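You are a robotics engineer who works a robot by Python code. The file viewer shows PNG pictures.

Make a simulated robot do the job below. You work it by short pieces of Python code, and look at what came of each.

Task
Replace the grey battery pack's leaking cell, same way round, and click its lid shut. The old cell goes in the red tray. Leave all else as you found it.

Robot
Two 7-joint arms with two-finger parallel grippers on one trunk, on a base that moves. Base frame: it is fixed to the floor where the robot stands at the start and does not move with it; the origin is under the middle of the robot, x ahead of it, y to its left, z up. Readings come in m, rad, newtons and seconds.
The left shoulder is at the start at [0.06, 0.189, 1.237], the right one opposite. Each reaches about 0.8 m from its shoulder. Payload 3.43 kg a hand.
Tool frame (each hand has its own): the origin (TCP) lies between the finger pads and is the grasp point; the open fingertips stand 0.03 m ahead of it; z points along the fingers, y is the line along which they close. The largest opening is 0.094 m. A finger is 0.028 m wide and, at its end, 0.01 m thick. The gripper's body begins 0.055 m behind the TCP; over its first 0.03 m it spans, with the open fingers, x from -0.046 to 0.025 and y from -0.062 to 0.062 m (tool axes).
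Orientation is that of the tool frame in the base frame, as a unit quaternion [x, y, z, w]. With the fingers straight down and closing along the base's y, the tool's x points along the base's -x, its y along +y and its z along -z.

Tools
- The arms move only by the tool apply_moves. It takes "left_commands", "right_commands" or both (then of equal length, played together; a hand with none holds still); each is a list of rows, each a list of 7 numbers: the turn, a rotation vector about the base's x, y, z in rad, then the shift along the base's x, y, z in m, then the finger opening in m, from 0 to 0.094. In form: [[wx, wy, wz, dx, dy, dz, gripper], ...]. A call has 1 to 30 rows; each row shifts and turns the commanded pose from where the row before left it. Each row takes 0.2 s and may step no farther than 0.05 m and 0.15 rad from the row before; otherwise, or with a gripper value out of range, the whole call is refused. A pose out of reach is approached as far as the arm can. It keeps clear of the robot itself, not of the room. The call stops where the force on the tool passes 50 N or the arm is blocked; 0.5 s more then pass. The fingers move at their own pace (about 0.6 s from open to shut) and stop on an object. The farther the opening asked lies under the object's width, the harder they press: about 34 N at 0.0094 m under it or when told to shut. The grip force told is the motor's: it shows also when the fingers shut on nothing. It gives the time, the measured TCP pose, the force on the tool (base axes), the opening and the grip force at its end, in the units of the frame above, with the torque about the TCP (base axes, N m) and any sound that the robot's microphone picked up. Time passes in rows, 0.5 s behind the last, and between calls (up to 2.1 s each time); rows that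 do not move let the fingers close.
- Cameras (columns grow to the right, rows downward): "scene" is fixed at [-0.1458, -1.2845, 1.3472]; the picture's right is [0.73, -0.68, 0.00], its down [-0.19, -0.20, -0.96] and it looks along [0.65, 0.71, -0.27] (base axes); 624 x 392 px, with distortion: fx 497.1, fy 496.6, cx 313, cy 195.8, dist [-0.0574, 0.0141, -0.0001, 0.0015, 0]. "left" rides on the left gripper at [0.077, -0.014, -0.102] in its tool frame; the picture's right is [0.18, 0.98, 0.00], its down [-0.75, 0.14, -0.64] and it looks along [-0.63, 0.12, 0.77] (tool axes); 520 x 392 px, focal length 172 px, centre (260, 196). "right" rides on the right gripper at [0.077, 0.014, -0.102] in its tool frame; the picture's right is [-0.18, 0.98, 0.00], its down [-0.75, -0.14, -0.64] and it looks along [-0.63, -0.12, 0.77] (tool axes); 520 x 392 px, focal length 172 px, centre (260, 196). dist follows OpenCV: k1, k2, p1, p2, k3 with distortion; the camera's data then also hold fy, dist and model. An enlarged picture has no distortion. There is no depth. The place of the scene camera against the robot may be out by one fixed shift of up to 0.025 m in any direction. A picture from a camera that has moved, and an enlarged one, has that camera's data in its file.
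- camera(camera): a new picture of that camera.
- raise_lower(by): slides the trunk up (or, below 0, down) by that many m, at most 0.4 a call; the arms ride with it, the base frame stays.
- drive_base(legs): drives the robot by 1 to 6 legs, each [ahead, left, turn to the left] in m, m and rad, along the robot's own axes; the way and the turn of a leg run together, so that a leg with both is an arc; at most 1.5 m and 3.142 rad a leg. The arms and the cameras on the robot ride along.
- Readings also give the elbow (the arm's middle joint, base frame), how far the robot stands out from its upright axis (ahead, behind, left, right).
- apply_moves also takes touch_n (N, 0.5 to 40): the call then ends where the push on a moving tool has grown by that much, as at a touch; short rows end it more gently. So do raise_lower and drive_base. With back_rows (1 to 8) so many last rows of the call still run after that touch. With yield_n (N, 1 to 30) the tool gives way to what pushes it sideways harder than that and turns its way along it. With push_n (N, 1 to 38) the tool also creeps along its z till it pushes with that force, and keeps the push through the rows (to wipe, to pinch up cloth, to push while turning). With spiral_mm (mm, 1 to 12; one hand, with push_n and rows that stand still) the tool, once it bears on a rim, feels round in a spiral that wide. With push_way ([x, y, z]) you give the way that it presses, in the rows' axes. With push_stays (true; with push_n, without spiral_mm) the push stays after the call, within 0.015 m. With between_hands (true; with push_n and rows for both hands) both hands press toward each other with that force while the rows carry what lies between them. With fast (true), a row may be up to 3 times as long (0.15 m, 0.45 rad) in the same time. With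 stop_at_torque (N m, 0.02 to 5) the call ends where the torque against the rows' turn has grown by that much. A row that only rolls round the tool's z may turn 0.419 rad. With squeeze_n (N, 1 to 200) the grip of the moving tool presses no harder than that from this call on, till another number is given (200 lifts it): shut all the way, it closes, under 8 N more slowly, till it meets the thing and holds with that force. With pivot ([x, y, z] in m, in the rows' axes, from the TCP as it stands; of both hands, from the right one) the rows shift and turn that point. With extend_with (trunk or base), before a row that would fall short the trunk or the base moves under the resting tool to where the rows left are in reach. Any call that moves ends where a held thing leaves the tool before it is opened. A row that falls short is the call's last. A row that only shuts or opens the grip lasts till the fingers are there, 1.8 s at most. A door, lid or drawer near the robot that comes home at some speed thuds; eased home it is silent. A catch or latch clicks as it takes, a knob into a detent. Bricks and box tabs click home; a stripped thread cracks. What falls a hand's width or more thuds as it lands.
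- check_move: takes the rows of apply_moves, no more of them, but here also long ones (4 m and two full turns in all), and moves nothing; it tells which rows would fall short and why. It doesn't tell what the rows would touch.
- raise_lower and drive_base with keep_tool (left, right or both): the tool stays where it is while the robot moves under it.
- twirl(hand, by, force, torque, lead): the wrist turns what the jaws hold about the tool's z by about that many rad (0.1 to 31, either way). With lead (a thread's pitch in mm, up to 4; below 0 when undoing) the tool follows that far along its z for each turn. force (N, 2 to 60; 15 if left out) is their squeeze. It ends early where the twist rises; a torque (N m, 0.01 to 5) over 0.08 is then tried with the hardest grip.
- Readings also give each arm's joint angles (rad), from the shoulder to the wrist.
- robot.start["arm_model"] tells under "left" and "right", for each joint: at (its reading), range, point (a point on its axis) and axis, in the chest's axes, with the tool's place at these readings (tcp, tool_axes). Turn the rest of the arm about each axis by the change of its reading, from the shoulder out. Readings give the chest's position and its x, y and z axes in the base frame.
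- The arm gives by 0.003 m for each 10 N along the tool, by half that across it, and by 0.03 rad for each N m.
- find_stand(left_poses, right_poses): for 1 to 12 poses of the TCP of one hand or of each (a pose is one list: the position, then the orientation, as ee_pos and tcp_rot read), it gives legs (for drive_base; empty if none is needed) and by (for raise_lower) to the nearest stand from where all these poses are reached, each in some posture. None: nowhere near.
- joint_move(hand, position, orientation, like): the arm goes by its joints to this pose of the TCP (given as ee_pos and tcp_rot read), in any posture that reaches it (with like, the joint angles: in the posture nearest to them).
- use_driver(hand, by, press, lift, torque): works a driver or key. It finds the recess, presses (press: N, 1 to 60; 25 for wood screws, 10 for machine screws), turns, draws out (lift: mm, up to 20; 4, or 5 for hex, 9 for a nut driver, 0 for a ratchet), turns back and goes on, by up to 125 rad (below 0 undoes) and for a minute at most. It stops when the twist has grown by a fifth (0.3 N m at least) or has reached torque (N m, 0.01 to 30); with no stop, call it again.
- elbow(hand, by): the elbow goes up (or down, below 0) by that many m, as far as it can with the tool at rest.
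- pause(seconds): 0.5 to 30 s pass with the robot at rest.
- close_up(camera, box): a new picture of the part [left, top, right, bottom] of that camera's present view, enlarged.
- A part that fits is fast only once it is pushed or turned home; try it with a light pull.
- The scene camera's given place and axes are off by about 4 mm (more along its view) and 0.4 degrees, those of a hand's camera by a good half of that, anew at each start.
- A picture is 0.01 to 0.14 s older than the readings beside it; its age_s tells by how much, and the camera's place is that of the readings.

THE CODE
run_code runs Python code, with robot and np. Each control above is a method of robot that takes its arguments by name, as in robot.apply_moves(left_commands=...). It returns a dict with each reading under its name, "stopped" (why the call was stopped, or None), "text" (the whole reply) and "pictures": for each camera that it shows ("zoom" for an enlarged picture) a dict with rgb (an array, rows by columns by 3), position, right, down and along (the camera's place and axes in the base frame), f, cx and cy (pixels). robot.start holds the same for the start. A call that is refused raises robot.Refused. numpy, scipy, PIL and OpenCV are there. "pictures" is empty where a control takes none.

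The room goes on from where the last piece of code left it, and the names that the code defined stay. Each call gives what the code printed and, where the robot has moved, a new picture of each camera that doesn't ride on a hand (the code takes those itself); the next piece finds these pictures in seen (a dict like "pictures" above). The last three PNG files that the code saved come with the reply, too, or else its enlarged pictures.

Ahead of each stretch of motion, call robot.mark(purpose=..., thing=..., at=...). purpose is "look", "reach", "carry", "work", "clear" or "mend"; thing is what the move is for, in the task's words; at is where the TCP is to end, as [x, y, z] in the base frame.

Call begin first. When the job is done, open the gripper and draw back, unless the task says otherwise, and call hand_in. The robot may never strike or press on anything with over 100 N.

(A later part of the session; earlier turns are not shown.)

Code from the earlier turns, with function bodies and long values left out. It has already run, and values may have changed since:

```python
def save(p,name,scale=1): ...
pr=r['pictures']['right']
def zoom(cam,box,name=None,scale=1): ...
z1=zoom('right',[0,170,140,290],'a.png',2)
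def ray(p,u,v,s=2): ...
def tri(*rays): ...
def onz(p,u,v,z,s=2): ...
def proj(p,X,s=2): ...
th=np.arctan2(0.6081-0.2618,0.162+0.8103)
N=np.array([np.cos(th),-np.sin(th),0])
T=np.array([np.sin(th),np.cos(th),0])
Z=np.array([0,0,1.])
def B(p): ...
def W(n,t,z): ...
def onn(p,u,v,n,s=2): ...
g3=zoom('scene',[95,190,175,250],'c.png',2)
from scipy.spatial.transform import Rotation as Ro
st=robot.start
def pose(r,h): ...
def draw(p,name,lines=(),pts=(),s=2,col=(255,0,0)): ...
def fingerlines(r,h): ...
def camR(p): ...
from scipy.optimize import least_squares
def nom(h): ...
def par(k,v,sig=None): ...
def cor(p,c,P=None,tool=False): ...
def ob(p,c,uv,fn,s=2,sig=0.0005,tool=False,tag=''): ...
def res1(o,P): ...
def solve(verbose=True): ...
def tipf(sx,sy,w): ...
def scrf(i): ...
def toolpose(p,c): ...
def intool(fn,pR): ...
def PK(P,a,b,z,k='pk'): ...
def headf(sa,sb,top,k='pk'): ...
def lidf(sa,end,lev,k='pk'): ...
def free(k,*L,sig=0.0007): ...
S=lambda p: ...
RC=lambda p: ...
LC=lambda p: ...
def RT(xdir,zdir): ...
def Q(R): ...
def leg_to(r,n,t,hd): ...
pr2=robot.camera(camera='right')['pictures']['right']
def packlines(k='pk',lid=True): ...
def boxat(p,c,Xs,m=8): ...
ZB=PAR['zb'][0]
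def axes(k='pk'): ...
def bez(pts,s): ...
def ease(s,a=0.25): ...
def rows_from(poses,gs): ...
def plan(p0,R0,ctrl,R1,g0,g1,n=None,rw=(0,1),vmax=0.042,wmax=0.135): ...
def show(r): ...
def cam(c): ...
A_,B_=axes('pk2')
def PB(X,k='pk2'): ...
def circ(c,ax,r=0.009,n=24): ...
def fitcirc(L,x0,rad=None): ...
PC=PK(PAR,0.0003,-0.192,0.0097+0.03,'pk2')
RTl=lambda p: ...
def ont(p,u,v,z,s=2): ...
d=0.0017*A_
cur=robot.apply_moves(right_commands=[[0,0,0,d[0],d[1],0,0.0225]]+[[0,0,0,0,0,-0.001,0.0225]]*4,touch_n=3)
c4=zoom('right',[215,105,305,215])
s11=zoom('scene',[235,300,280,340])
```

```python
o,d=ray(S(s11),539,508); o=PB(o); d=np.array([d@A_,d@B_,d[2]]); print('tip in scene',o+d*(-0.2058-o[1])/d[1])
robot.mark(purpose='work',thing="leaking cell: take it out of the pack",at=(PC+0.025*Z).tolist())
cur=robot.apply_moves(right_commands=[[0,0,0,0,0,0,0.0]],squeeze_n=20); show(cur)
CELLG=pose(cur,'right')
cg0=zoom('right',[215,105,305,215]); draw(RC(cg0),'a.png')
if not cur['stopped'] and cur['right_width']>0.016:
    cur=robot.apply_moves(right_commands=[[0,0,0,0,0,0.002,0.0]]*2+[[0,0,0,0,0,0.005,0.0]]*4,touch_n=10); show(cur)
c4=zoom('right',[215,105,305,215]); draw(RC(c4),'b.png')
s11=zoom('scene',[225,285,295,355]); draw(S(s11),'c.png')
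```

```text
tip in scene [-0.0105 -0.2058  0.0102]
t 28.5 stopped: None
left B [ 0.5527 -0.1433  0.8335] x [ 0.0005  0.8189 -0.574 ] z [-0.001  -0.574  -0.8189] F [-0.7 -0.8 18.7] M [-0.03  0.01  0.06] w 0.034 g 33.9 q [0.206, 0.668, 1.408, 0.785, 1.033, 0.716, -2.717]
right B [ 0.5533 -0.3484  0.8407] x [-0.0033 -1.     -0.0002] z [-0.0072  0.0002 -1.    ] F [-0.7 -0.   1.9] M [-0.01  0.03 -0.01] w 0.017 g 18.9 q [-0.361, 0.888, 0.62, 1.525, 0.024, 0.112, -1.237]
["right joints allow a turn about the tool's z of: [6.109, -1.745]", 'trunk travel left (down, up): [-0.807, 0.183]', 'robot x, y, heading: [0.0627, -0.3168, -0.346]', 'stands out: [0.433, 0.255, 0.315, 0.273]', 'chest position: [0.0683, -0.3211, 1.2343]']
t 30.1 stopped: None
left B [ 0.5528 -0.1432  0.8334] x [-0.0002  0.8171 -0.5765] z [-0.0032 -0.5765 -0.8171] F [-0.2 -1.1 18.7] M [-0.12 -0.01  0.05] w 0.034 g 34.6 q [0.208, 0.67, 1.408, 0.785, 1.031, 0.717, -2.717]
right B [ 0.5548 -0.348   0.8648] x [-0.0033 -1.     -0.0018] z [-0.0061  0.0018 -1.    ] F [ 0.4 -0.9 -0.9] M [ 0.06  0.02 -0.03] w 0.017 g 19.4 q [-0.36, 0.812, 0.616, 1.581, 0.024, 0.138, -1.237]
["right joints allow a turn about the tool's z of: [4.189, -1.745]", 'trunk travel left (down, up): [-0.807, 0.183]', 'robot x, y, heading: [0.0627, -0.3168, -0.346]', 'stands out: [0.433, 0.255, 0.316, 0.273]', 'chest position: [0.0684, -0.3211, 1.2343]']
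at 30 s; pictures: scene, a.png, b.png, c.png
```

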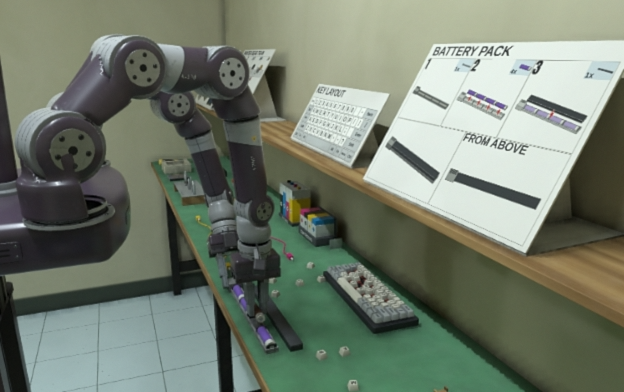

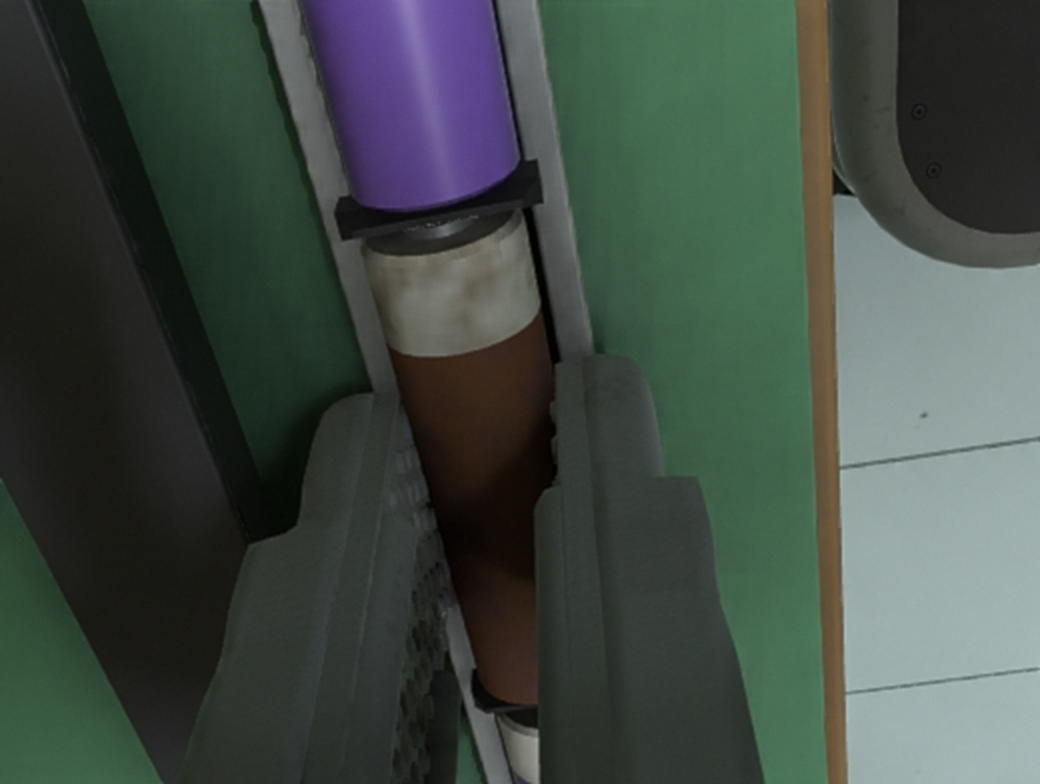

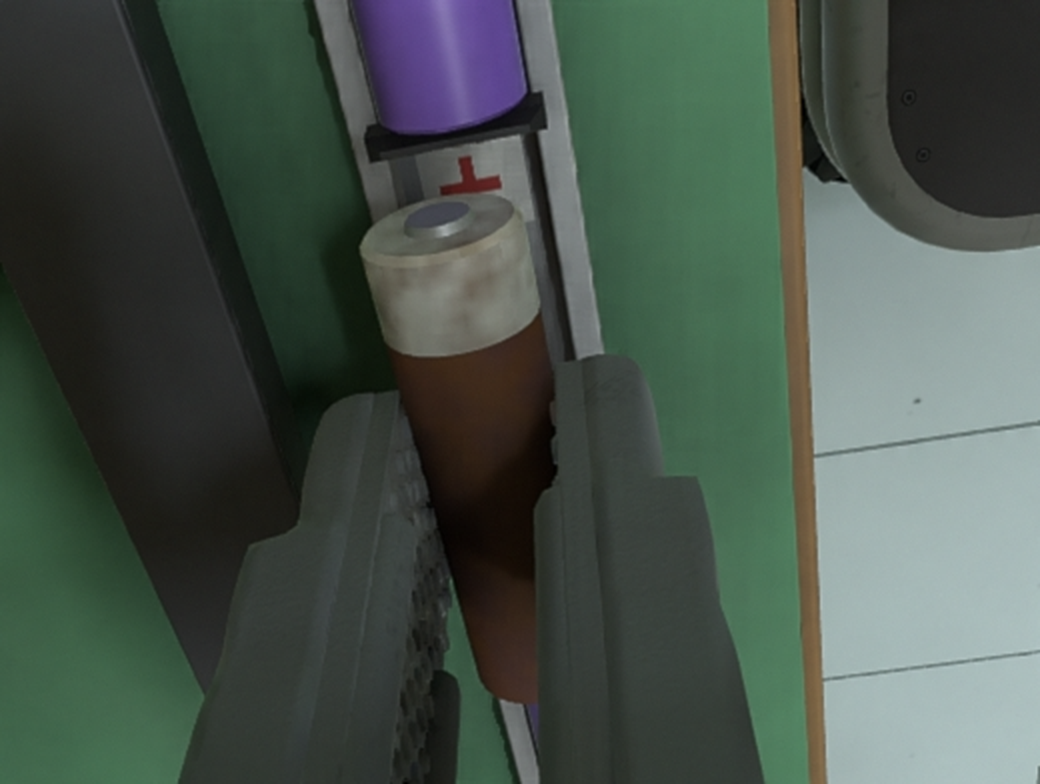

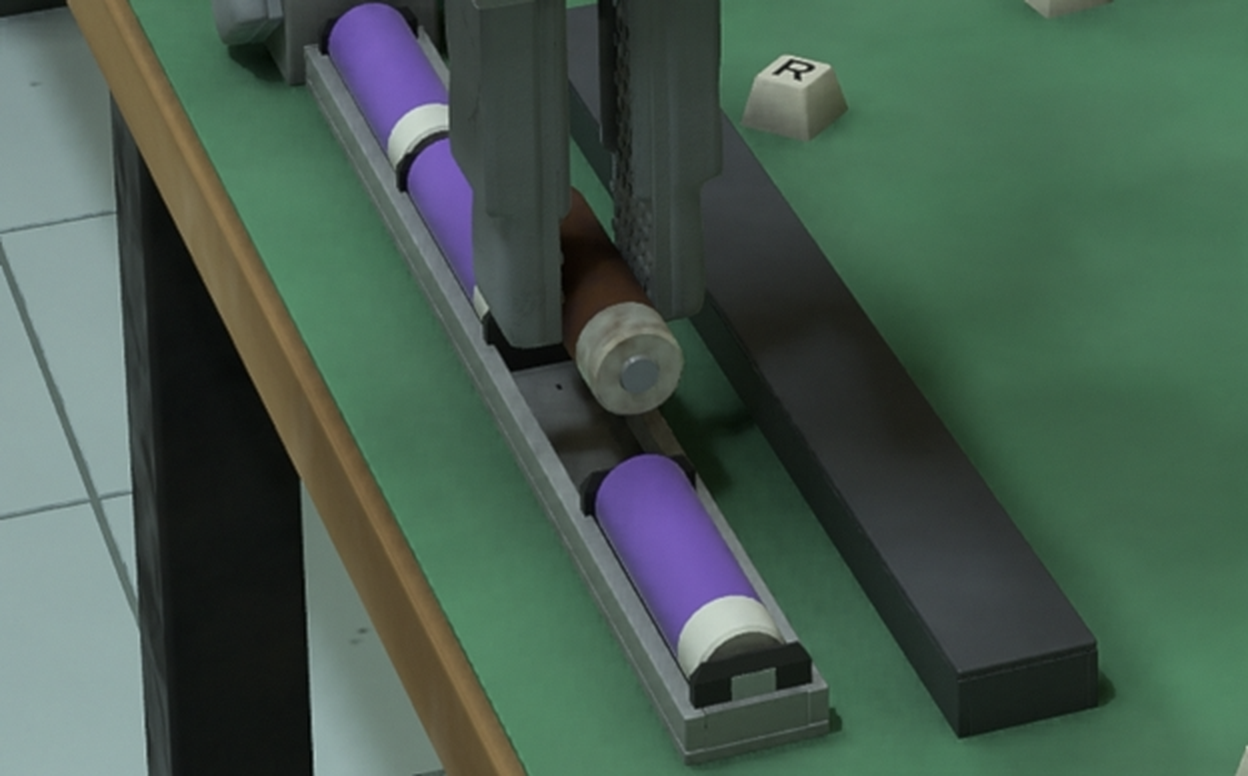

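```python
AM=st['arm_model']
def fk(h,q,cp,cR):
    m=AM[h]; R=np.eye(3); t=np.zeros(3); P=[]
    for i in range(7):
        a=np.array(m['axis'][i]); p=np.array(m['point'][i]); P.append(R@p+t)
        Ri=Ro.from_rotvec(a/np.linalg.norm(a)*(q[i]-m['at'][i])).as_matrix()
        t=R@(p-Ri@p)+t; R=R@Ri
    return cp+cR@(R@np.array(m['tcp'])+t), cR@R@np.array(m['tool_axes']).T, [cp+cR@x for x in P]
def chest(r): return np.array(r['chest position']),np.array(r['chest axes']).T
x=fk('right',cur['right_joint angles'],*chest(cur)); print(x[0],cur['right_ee_pos'],x[2][3],cur['right_elbow'])
def ik(h,p,R,cp,cR,q0):
    lo,hi=np.array(AM[h]['range']).T; q0=np.array(q0)
    def f(q):
        a,b,_=fk(h,q,cp,cR); return np.r_[(a-p)*10,Ro.from_matrix(b@R.T).as_rotvec(),0.003*(q-q0)]
    s=least_squares(f,np.clip(q0,lo+.03,hi-.03),bounds=(lo+.02,hi-.02)); return s.x,np.linalg.norm(s.fun[:6])
def shelfdist(P):
    best=9
    for a,b in zip(P[:-1],P[1:]):
        for s in np.linspace(0,1,12):
            n,t,z=B(a*(1-s)+b*s); best=min(best,np.hypot(max(0.738-n,0),max(1.10-z,0)))
    return best
az=np.radians(40.2); U=np.cos(az)*N+np.sin(az)*T
cR=np.array([N,T,Z]).T
for n0 in (0.2,0.25):
  for zc in (1.234,1.15,1.08):
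    for a in (30,35,40,45):
        al=np.radians(a); R=RT(-U,np.sin(al)*U-np.cos(al)*Z)
        p=W(0.885,-0.859,ZB+0.005)-R@np.array([0.014,0,0.03])
        out=[]
        for dz in (0,0.025):
            q,e=ik('right',p+dz*Z,R,W(n0,-0.72,zc),cR,[0,1.0,0.4,1.0,0,0.5,-0.5]); out.append((round(e,3),round(shelfdist(fk('right',q,W(n0,-0.72,zc),cR)[2]),3)))
        print(n0,zc,a,np.array(out).ravel(),q.round(2))
print('tray',B(tri(ray(RC(z1),122,305),ray(RC(pr2),483,459))[0]),[B(onz(RC(pr2),455,405,ZB+h)) for h in (0.02,0.04)],[B(onz(RC(z1),28,378,ZB+h)) for h in (0.02,0.03,0.04)])
p=cam('right'); save(p,'a.png',2)
```

```text
[ 0.406  -0.5126  0.8641] [0.4059, -0.514, 0.8648] [ 0.3368 -0.5133  1.3326] [0.3336, -0.5166, 1.3312]
0.2 1.234 30 [0.    0.033 0.    0.011] [ 0.04  1.56  0.21  0.43  0.61  0.63 -1.18]
0.2 1.234 35 [0.    0.045 0.    0.024] [ 0.06  1.48  0.42  0.33  0.78  0.6  -1.35]
0.2 1.234 40 [0.    0.063 0.    0.042] [ 0.08  1.45  0.6   0.16  0.92  0.61 -1.48]
0.2 1.234 45 [0.   0.08 0.   0.06] [ 0.1   1.45  0.7   0.06  1.07  0.62 -1.61]
0.2 1.15 30 [0.    0.029 0.    0.011] [ 0.04  1.21  0.37  0.61  0.61  0.63 -1.18]
0.2 1.15 35 [0.    0.043 0.    0.024] [ 0.06  1.13  0.57  0.52  0.78  0.6  -1.34]
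0.2 1.15 40 [0.    0.062 0.    0.042] [ 0.08  1.07  0.77  0.37  0.92  0.61 -1.48]
0.2 1.15 45 [0.    0.082 0.    0.062] [ 0.1   1.06  0.94  0.19  1.04  0.63 -1.58]
0.2 1.08 30 [0.    0.034 0.    0.016] [ 0.04  1.04  0.36  0.74  0.56  0.68 -1.12]
0.2 1.08 35 [0.    0.047 0.    0.028] [ 0.06  0.95  0.53  0.69  0.73  0.64 -1.28]
0.2 1.08 40 [0.    0.064 0.    0.045] [ 0.08  0.87  0.73  0.57  0.89  0.63 -1.43]
0.2 1.08 45 [0.    0.083 0.    0.063] [ 0.1   0.82  0.92  0.42  1.02  0.64 -1.55]
0.25 1.234 30 [0.    0.014 0.    0.001] [ 0.04  1.17  0.77  0.43  0.78  0.5  -1.38]
0.25 1.234 35 [0.    0.033 0.    0.015] [ 0.06  1.14  0.96  0.23  0.91  0.53 -1.51]
0.25 1.234 40 [0.    0.014 0.    0.034] [ 0.09  1.15  1.1   0.06  1.04  0.56 -1.63]
0.25 1.234 45 [0.    0.025 0.    0.048] [ 0.11  1.15  1.13  0.05  1.25  0.57 -1.84]
0.25 1.15 30 [0.    0.016 0.    0.002] [ 0.04  0.89  0.78  0.68  0.75  0.52 -1.34]
0.25 1.15 35 [0.    0.033 0.    0.016] [ 0.06  0.82  1.    0.5   0.89  0.54 -1.49]
0.25 1.15 40 [0.    0.054 0.    0.035] [ 0.09  0.78  1.19  0.32  1.02  0.57 -1.6 ]
0.25 1.15 45 [0.    0.074 0.    0.055] [ 0.11  0.79  1.33  0.14  1.14  0.6  -1.71]
0.25 1.08 30 [0.    0.02  0.    0.006] [ 0.04  0.74  0.67  0.88  0.69  0.56 -1.27]
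0.25 1.08 35 [0.    0.036 0.    0.019] [ 0.06  0.65  0.89  0.75  0.85  0.56 -1.43]
0.25 1.08 40 [0.    0.056 0.    0.038] [ 0.09  0.58  1.1   0.59  0.99  0.58 -1.56]
0.25 1.08 45 [0.    0.075 0.    0.057] [ 0.11  0.54  1.28  0.43  1.11  0.61 -1.67]
tray [ 0.6733 -0.7352  0.8018] [array([ 0.5782, -0.7355,  0.8191]), array([ 0.5617, -0.7274,  0.8391])] [array([ 0.6883, -0.7547,  0.8191]), array([ 0.673 , -0.7343,  0.8291]), array([ 0.6576, -0.7139,  0.8391])]
at 30 s; pictures: a.png
```

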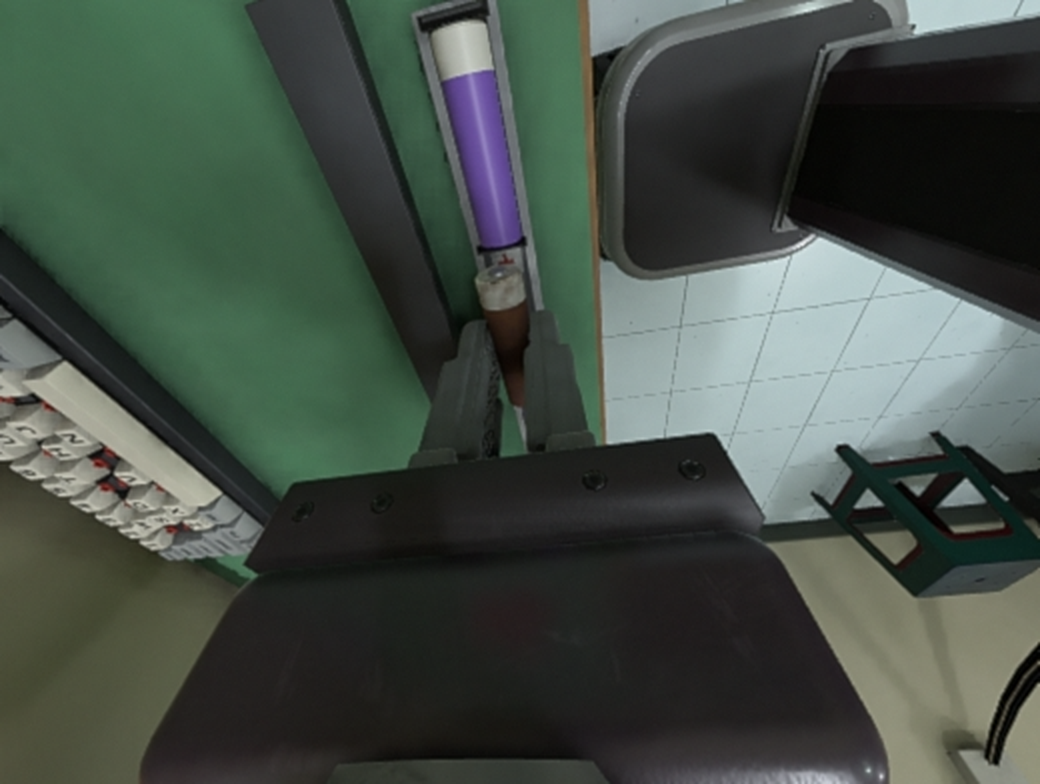

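```python
def jac(h,q,cp,cR):
    p,R,_=fk(h,q,cp,cR); J=np.zeros((6,7))
    for i in range(7):
        d=np.array(q,float); d[i]+=1e-5; a,b,_=fk(h,d,cp,cR); J[:3,i]=(a-p)/1e-5; J[3:,i]=Ro.from_matrix(b@R.T).as_rotvec()/1e-5
    return p,R,J
def follow(h,q,poses,cp,cR):
    lo,hi=np.array(AM[h]['range']).T; q=np.array(q,float); out=[]
    for p,R in poses:
        for it in range(6):
            a,b,J=jac(h,q,cp,cR); e=np.r_[p-a,Ro.from_matrix(R@b.T).as_rotvec()]
            if np.linalg.norm(e)<2e-4: break
            q=np.clip(q+J.T@np.linalg.solve(J@J.T+1e-4*np.eye(6),e),lo+.01,hi-.01)
        out.append((q.copy(),np.linalg.norm(e)))
    return out
def poses_of(p0,R0,rows):
    out=[]
    for r in rows:
        p0=p0+np.array(r[3:6]); R0=Ro.from_rotvec(r[:3]).as_matrix()@R0; out.append((p0,R0))
    return out
def Rtilt(U,a):
    al=np.radians(a); return RT(-U,np.sin(al)*U-np.cos(al)*Z)
qn=np.array(cur['right_joint angles']); pn,Rn=pose(cur,'right'); cpn,_=chest(cur)
for n0 in (0.14,0.172):
  for zc in (1.234,1.15,1.08):
    cp=W(n0,-0.72,zc)
    for a in (45,50):
        R=Rtilt(U,a); p=W(0.885,-0.859,ZB+0.005)-R@np.array([0.014,0,0.03])
        p0=pn+cp-cpn
        pt=W(0.62,-0.8,0.88)
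        rows=plan(p0,Rn,[pt],Rn,0,0,n=4)+plan(pt,Rn,[p-0.15*U+0.03*Z,p+0.015*Z],R,0,0,n=12,rw=(0,0.6))
        F=follow('right',qn,poses_of(p0,Rn,rows),cp,cR)
        print(n0,zc,a,round(max(e for q,e in F),3),round(min(shelfdist(fk('right',q,cp,cR)[2]) for q,e in F),3),F[-1][0].round(2))
```

```text
0.14 1.234 45 0.279 0.075 [ 0.09  1.88 -0.15  0.45  0.94  0.61 -1.48]
0.14 1.234 50 0.344 0.083 [ 0.13  1.81 -0.29  0.86  1.12  0.58 -1.76]
0.14 1.15 45 0.0 0.076 [ 0.09  1.68 -0.08  0.47  0.92  0.69 -1.42]
0.14 1.15 50 0.0 0.089 [ 0.11  1.6   0.03  0.53  1.16  0.65 -1.67]
0.14 1.08 45 0.0 0.077 [ 0.09  1.38  0.04  0.67  0.95  0.67 -1.45]
0.14 1.08 50 0.0 0.089 [ 0.11  1.33  0.12  0.71  1.17  0.65 -1.67]
0.172 1.234 45 0.0 0.065 [ 0.1   1.78  0.01  0.44  1.11  0.6  -1.65]
0.172 1.234 50 0.0 0.08 [ 0.12  1.74  0.11  0.42  1.31  0.62 -1.86]
0.172 1.15 45 0.0 0.06 [ 0.1   1.35  0.24  0.71  1.2   0.58 -1.76]
0.172 1.15 50 0.0 0.074 [ 0.12  1.31  0.34  0.69  1.4   0.61 -1.96]
0.172 1.08 45 0.0 0.063 [ 0.1   1.15  0.24  0.88  1.15  0.59 -1.7 ]
0.172 1.08 50 0.0 0.077 [ 0.12  1.11  0.33  0.87  1.36  0.61 -1.91]
at 30 s; pictures: none, as the robot has not moved
```

```python
p=cam('left'); 
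sh=[[W(0.74,t,z) for t in np.linspace(-1.3,-0.2,12)] for z in (1.102,1.121)]
draw(LC(p),'a.png',sh); pl3=p
def cube(p,c,off,h=0.0125):
    o=np.array(p['position']); R=camR(p); V=lambda a,b,d:o+R@np.array([a*h,b*h,off+d*h])
    L=[[V(a,b,d) for a,b in [(-1,-1),(1,-1),(1,1),(-1,1),(-1,-1)]] for d in (-1,1)]
    return L+[[V(a,b,-1),V(a,b,1)] for a in (-1,1) for b in (-1,1)]
draw(S(g3),'b.png',cube(pr,'right',-0.0125))
```

```text
at 30 s; pictures: a.png, b.png
```

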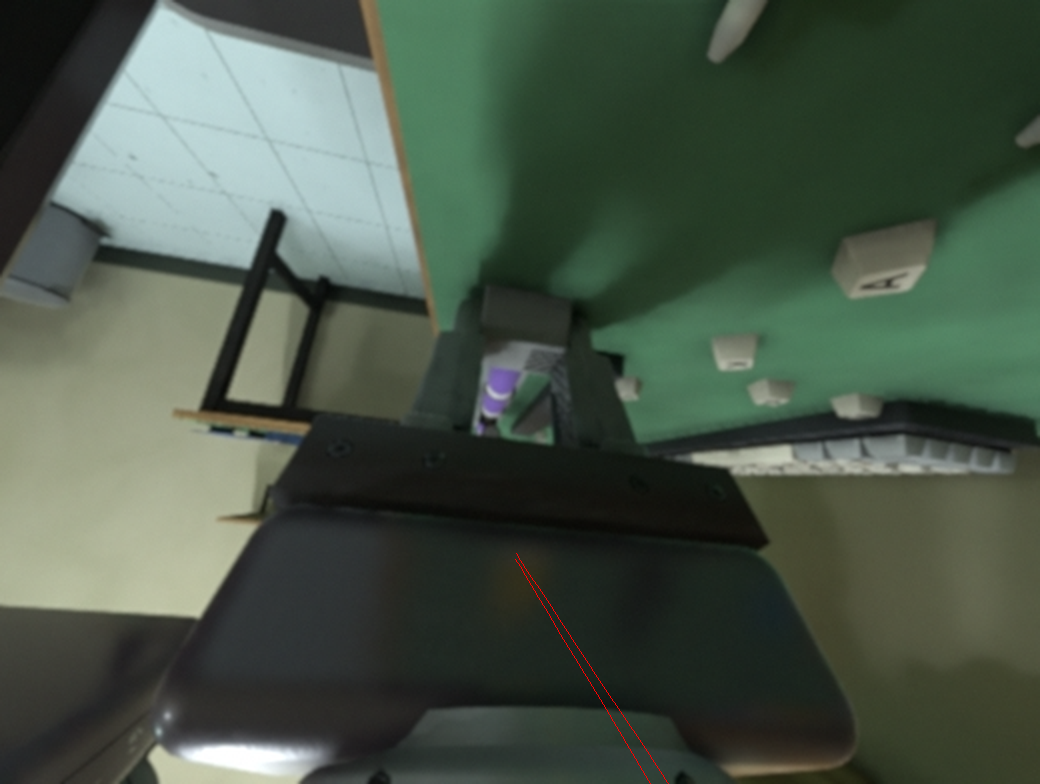

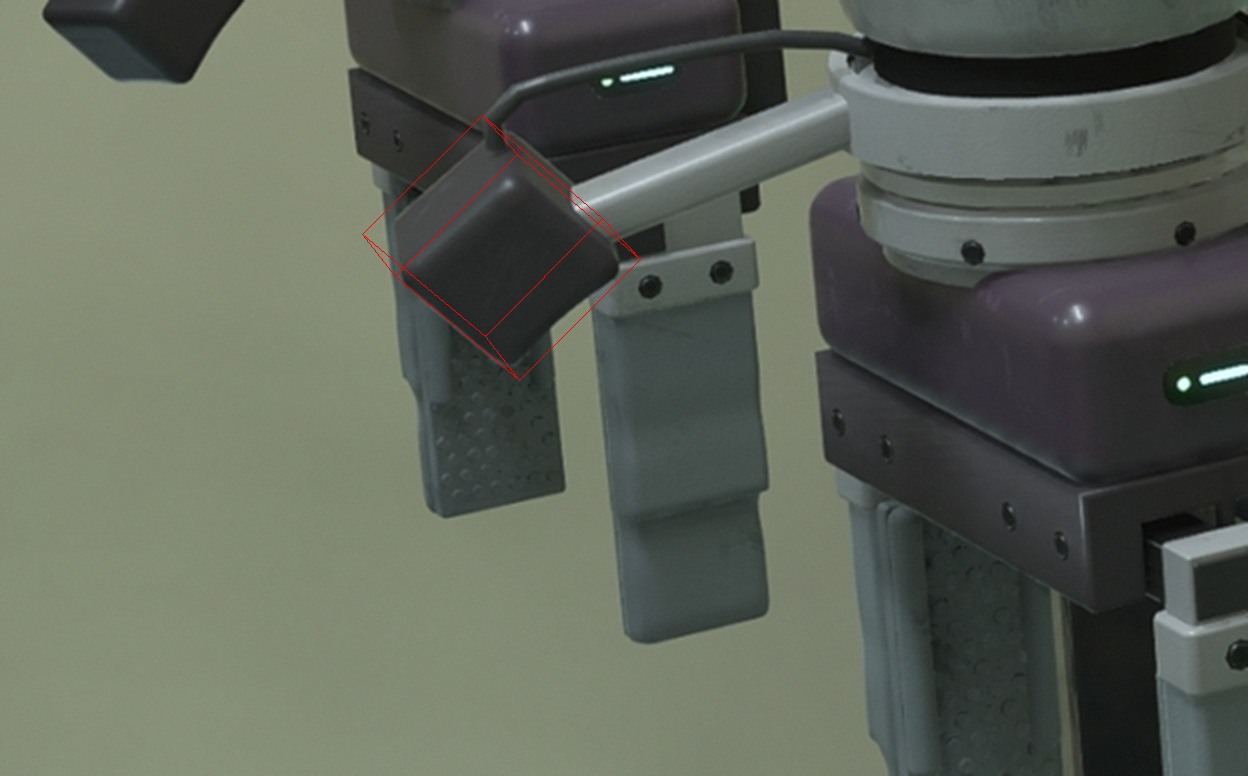

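```python
print('shelf back edge seen from left cam',B(onn(LC(pl3),828,765,0.95)))
pL,RL0=pose(cur,'left'); pR,RR0=pose(cur,'right')
robot.mark(purpose='carry',thing="old cell to the red tray (left hand lets go of the pack)",at=W(0.62,-0.79,0.85).tolist())
ll=[[0,0,0,0,0,0.004,0.054]]+plan(pL,RL0,[pL+0.05*Z,pL+0.08*Z+0.04*T-0.02*N],RL0,0.054,0.054,n=6)
rr=plan(pR,RR0,[pR+0.04*Z],RR0,0,0,n=7)
cur=robot.apply_moves(left_commands=ll,right_commands=rr); show(cur)
s12=zoom('scene',[215,270,305,360]); draw(S(s12),'c.png',packlines('pk2',False))
if not cur['stopped']:
    cur=robot.drive_base(legs=[leg_to(cur,0.172,-0.73,-th)]); show(cur)
pr4=cam('right'); save(pr4,'a.png',2)
pl4=cam('left'); save(pl4,'b.png',2)
```

```text
shelf back edge seen from left cam [ 0.95   -0.4092  1.1197]
t 30.9 stopped: stopped in row 2 (left hand): the force on the tool passed its limit at 76 N (the readings are from after the stop); the commanded pose is now the measured one
left B [ 0.5527 -0.1442  0.833 ] x [-0.0011  0.8191 -0.5737] z [-0.0006 -0.5737 -0.8191] F [0.7 0.5 0.3] M [ 0.02 -0.   -0.01] w 0.0539 g 0.0 q [0.204, 0.661, 1.417, 0.789, 1.037, 0.712, -2.721]
right B [ 0.5543 -0.3483  0.8664] x [-0.0033 -1.     -0.0018] z [-0.0061  0.0018 -1.    ] F [ 0.1  0.3 -1.1] M [0.01 0.03 0.04] w 0.017 g 19.3 q [-0.361, 0.801, 0.62, 1.59, 0.024, 0.136, -1.237]
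["left joints allow a turn about the tool's z of: [0.349, -6.283]", "right joints allow a turn about the tool's z of: [4.189, -1.745]", 'trunk travel left (down, up): [-0.807, 0.183]', 'robot x, y, heading: [0.0627, -0.3168, -0.346]', 'stands out: [0.433, 0.255, 0.315, 0.273]', 'chest position: [0.0683, -0.3203, 1.2341]', 'stops so far: 1, the hardest at 76 N', 'stopped in row 2 (left hand): the force on the tool passed its limit at 76 N (the readings are from after the stop); the commanded pose is now the measured one']
at 31 s; hardest force stop 76 N; pictures: scene, c.png, a.png, b.png
```

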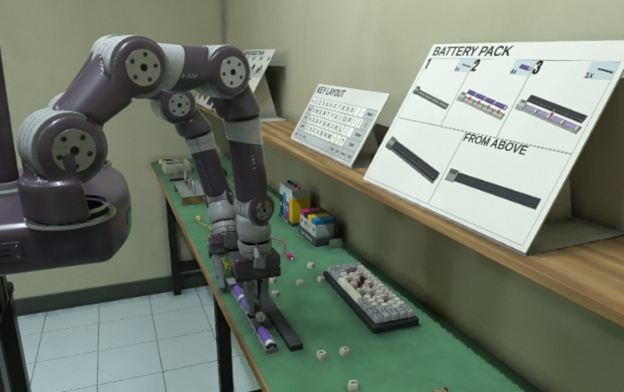

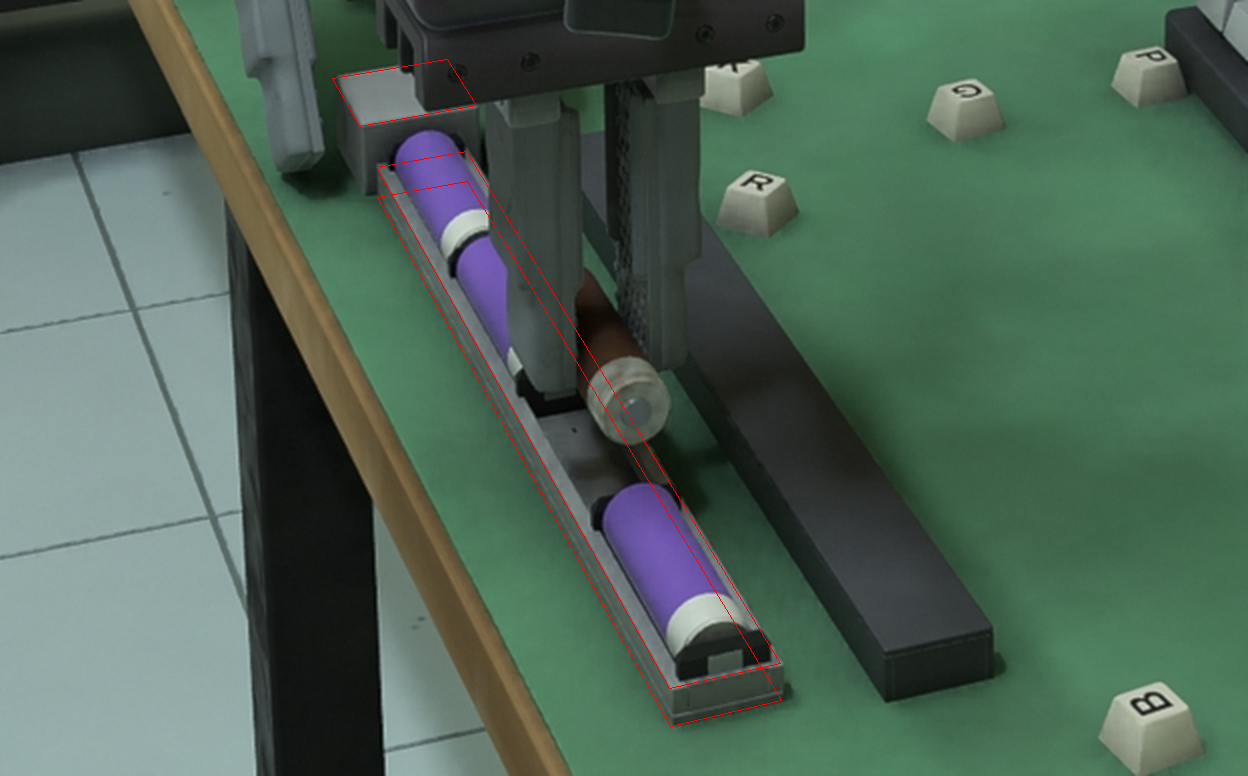

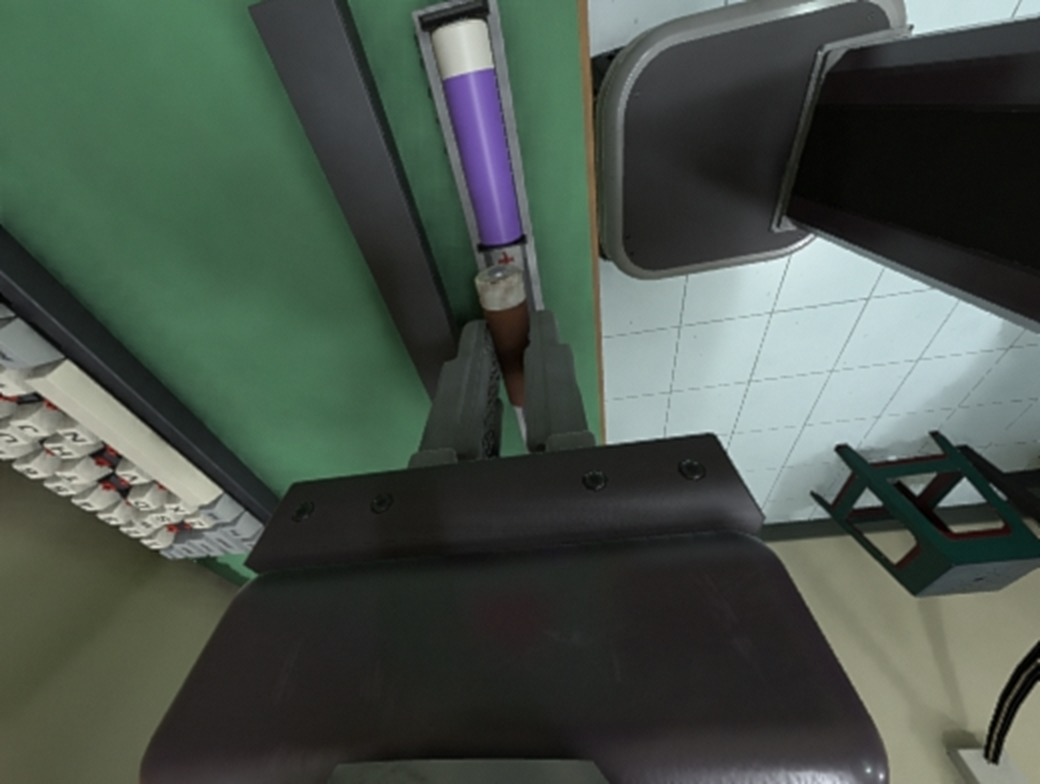

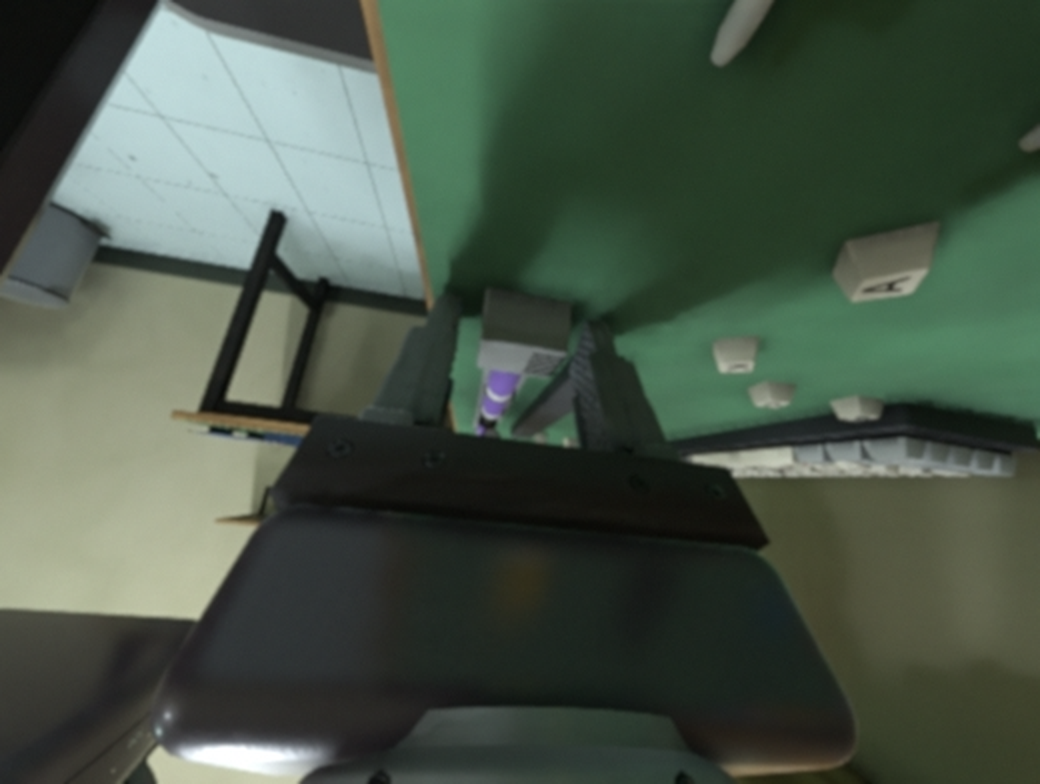

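```python
pL,RL0=pose(cur,'left'); pR,RR0=pose(cur,'right')
robot.mark(purpose='carry',thing="old cell to the red tray",at=W(0.62,-0.79,0.85).tolist())
ll=plan(pL,RL0,[pL+0.05*Z,pL+0.08*Z+0.04*T-0.02*N],RL0,0.054,0.054,n=6)
rr=plan(pR,RR0,[pR+0.04*Z],RR0,0,0,n=6)
cur=robot.apply_moves(left_commands=ll,right_commands=rr); show(cur)
s12=zoom('scene',[215,270,305,360]); draw(S(s12),'c.png',packlines('pk2',False))
if not cur['stopped']:
    cur=robot.drive_base(legs=[leg_to(cur,0.172,-0.73,-th)]); show(cur)
pr4=cam('right'); save(pr4,'a.png',2)
pl4=cam('left'); save(pl4,'b.png',2)
```

```text
t 33.1 stopped: None
left B [ 0.5304 -0.1043  0.913 ] x [ 0.0001  0.818  -0.5753] z [-0.0021 -0.5753 -0.818 ] F [-0.7  0.1  0.4] M [ 0.01  0.01 -0.01] w 0.0539 g 0.0 q [0.34, 0.286, 1.459, 1.063, 0.88, 0.778, -2.686]
right B [ 0.5529 -0.3479  0.9052] x [-0.0016 -1.      0.001 ] z [-0.0056 -0.001  -1.    ] F [ 0.2 -0.7 -0.9] M [-0.01 -0.01  0.  ] w 0.017 g 19.5 q [-0.36, 0.675, 0.606, 1.677, 0.019, 0.185, -1.232]
["left joints allow a turn about the tool's z of: [0.349, -6.109]", "right joints allow a turn about the tool's z of: [4.189, -1.745]", 'trunk travel left (down, up): [-0.807, 0.183]', 'robot x, y, heading: [0.0627, -0.3168, -0.346]', 'stands out: [0.432, 0.255, 0.355, 0.272]', 'chest position: [0.0672, -0.32, 1.2346]', 'stops so far: 1, the hardest at 76 N']
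t 36.0 stopped: None
left B [ 0.537  -0.5513  0.9113] x [-0.0053  0.8192 -0.5735] z [ 0.0008 -0.5735 -0.8192] F [0.4 0.3 0.8] M [-0.03  0.01  0.  ] w 0.0539 g 0.1 q [0.34, 0.286, 1.459, 1.063, 0.88, 0.778, -2.686]
right B [ 0.5605 -0.7956  0.9055] x [ 0.004 -1.     0.001] z [-0.0056 -0.001  -1.    ] F [ 0.1  0.5 -0.5] M [-0.05 -0.05 -0.01] w 0.017 g 19.2 q [-0.36, 0.677, 0.606, 1.677, 0.016, 0.187, -1.229]
['trunk travel left (down, up): [-0.807, 0.183]', 'robot x, y, heading: [-0.0777, -0.7452, -0.34]', 'stands out: [0.432, 0.256, 0.356, 0.271]', 'chest position: [-0.0768, -0.7461, 1.2348]', 'stops so far: 1, the hardest at 76 N']
at 36 s; pictures: scene, c.png, a.png, b.png
```

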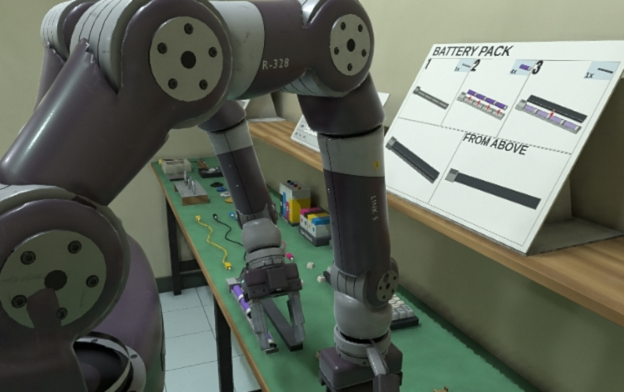

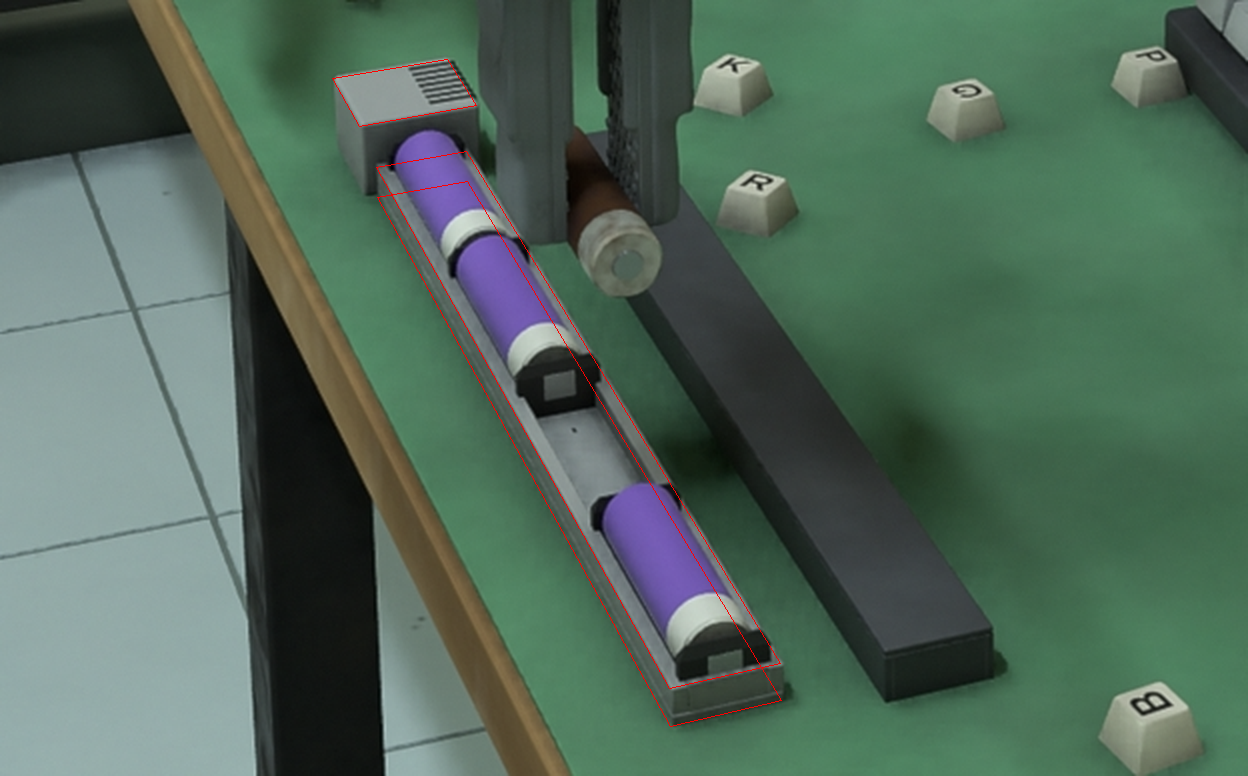

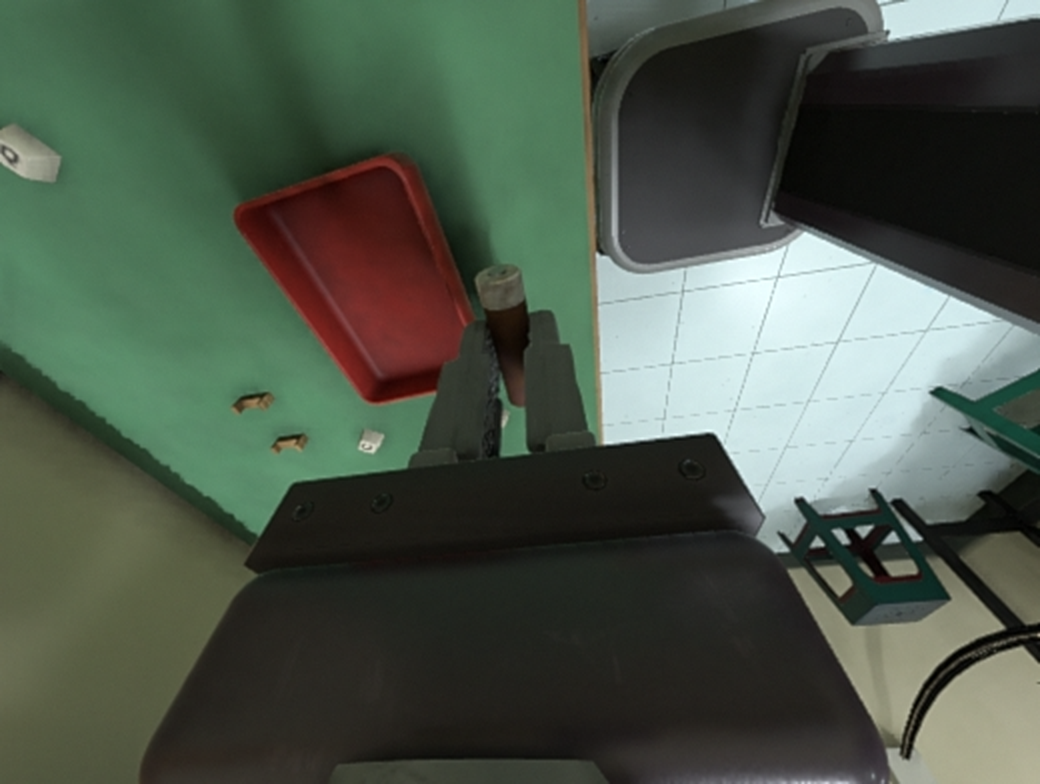

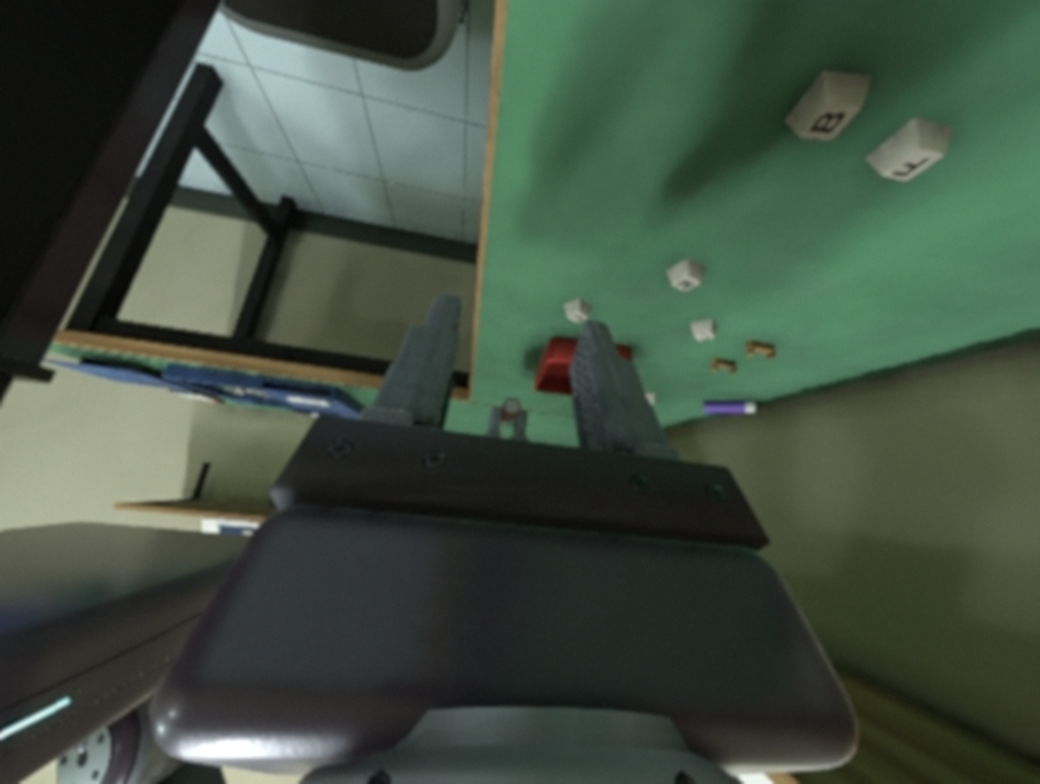

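```python
cs=[B(onz(RC(pr4),u,v,ZB+0.029)) for u,v in [(230,207),(408,148),(368,406)]]; print(cs)
print('tri corner',tri(ray(RC(pr4),372,402),ray(RC(z1),28,378)),B(tri(ray(RC(pr4),372,402),ray(RC(z1),28,378))[0]))
print('key O',B(onz(RC(pr4),30,155,ZB+.004)),'stool',B(onz(RC(pr4),935,390,0)),B(onz(RC(pr4),965,430,0)))
sp1=zoom('left',[335,185,395,225],'a.png',2)
tr1=zoom('right',[100,60,260,215],'b.png',2)
sh1=zoom('left',[330,350,450,392]); draw(LC(sh1),'c.png',[[W(n,t,z) for t in np.linspace(-1.1,-0.6,12)] for n,z in ((0.74,1.102),(0.74,1.121),(0.95,1.102))])
```

```text
[array([ 0.6828, -0.8639,  0.8281]), array([ 0.5928, -0.8708,  0.8281]), array([ 0.6755, -0.7364,  0.8281])]
tri corner (array([ 0.3874, -0.9206,  0.8268]), [0.0015, 0.0015]) [ 0.6739 -0.7372  0.8268]
key O [ 0.7814 -0.8995  0.8031] stool [-0.8789  0.2152  0.    ] [-1.1336  0.483   0.    ]
at 36 s; pictures: a.png, b.png, c.png
```

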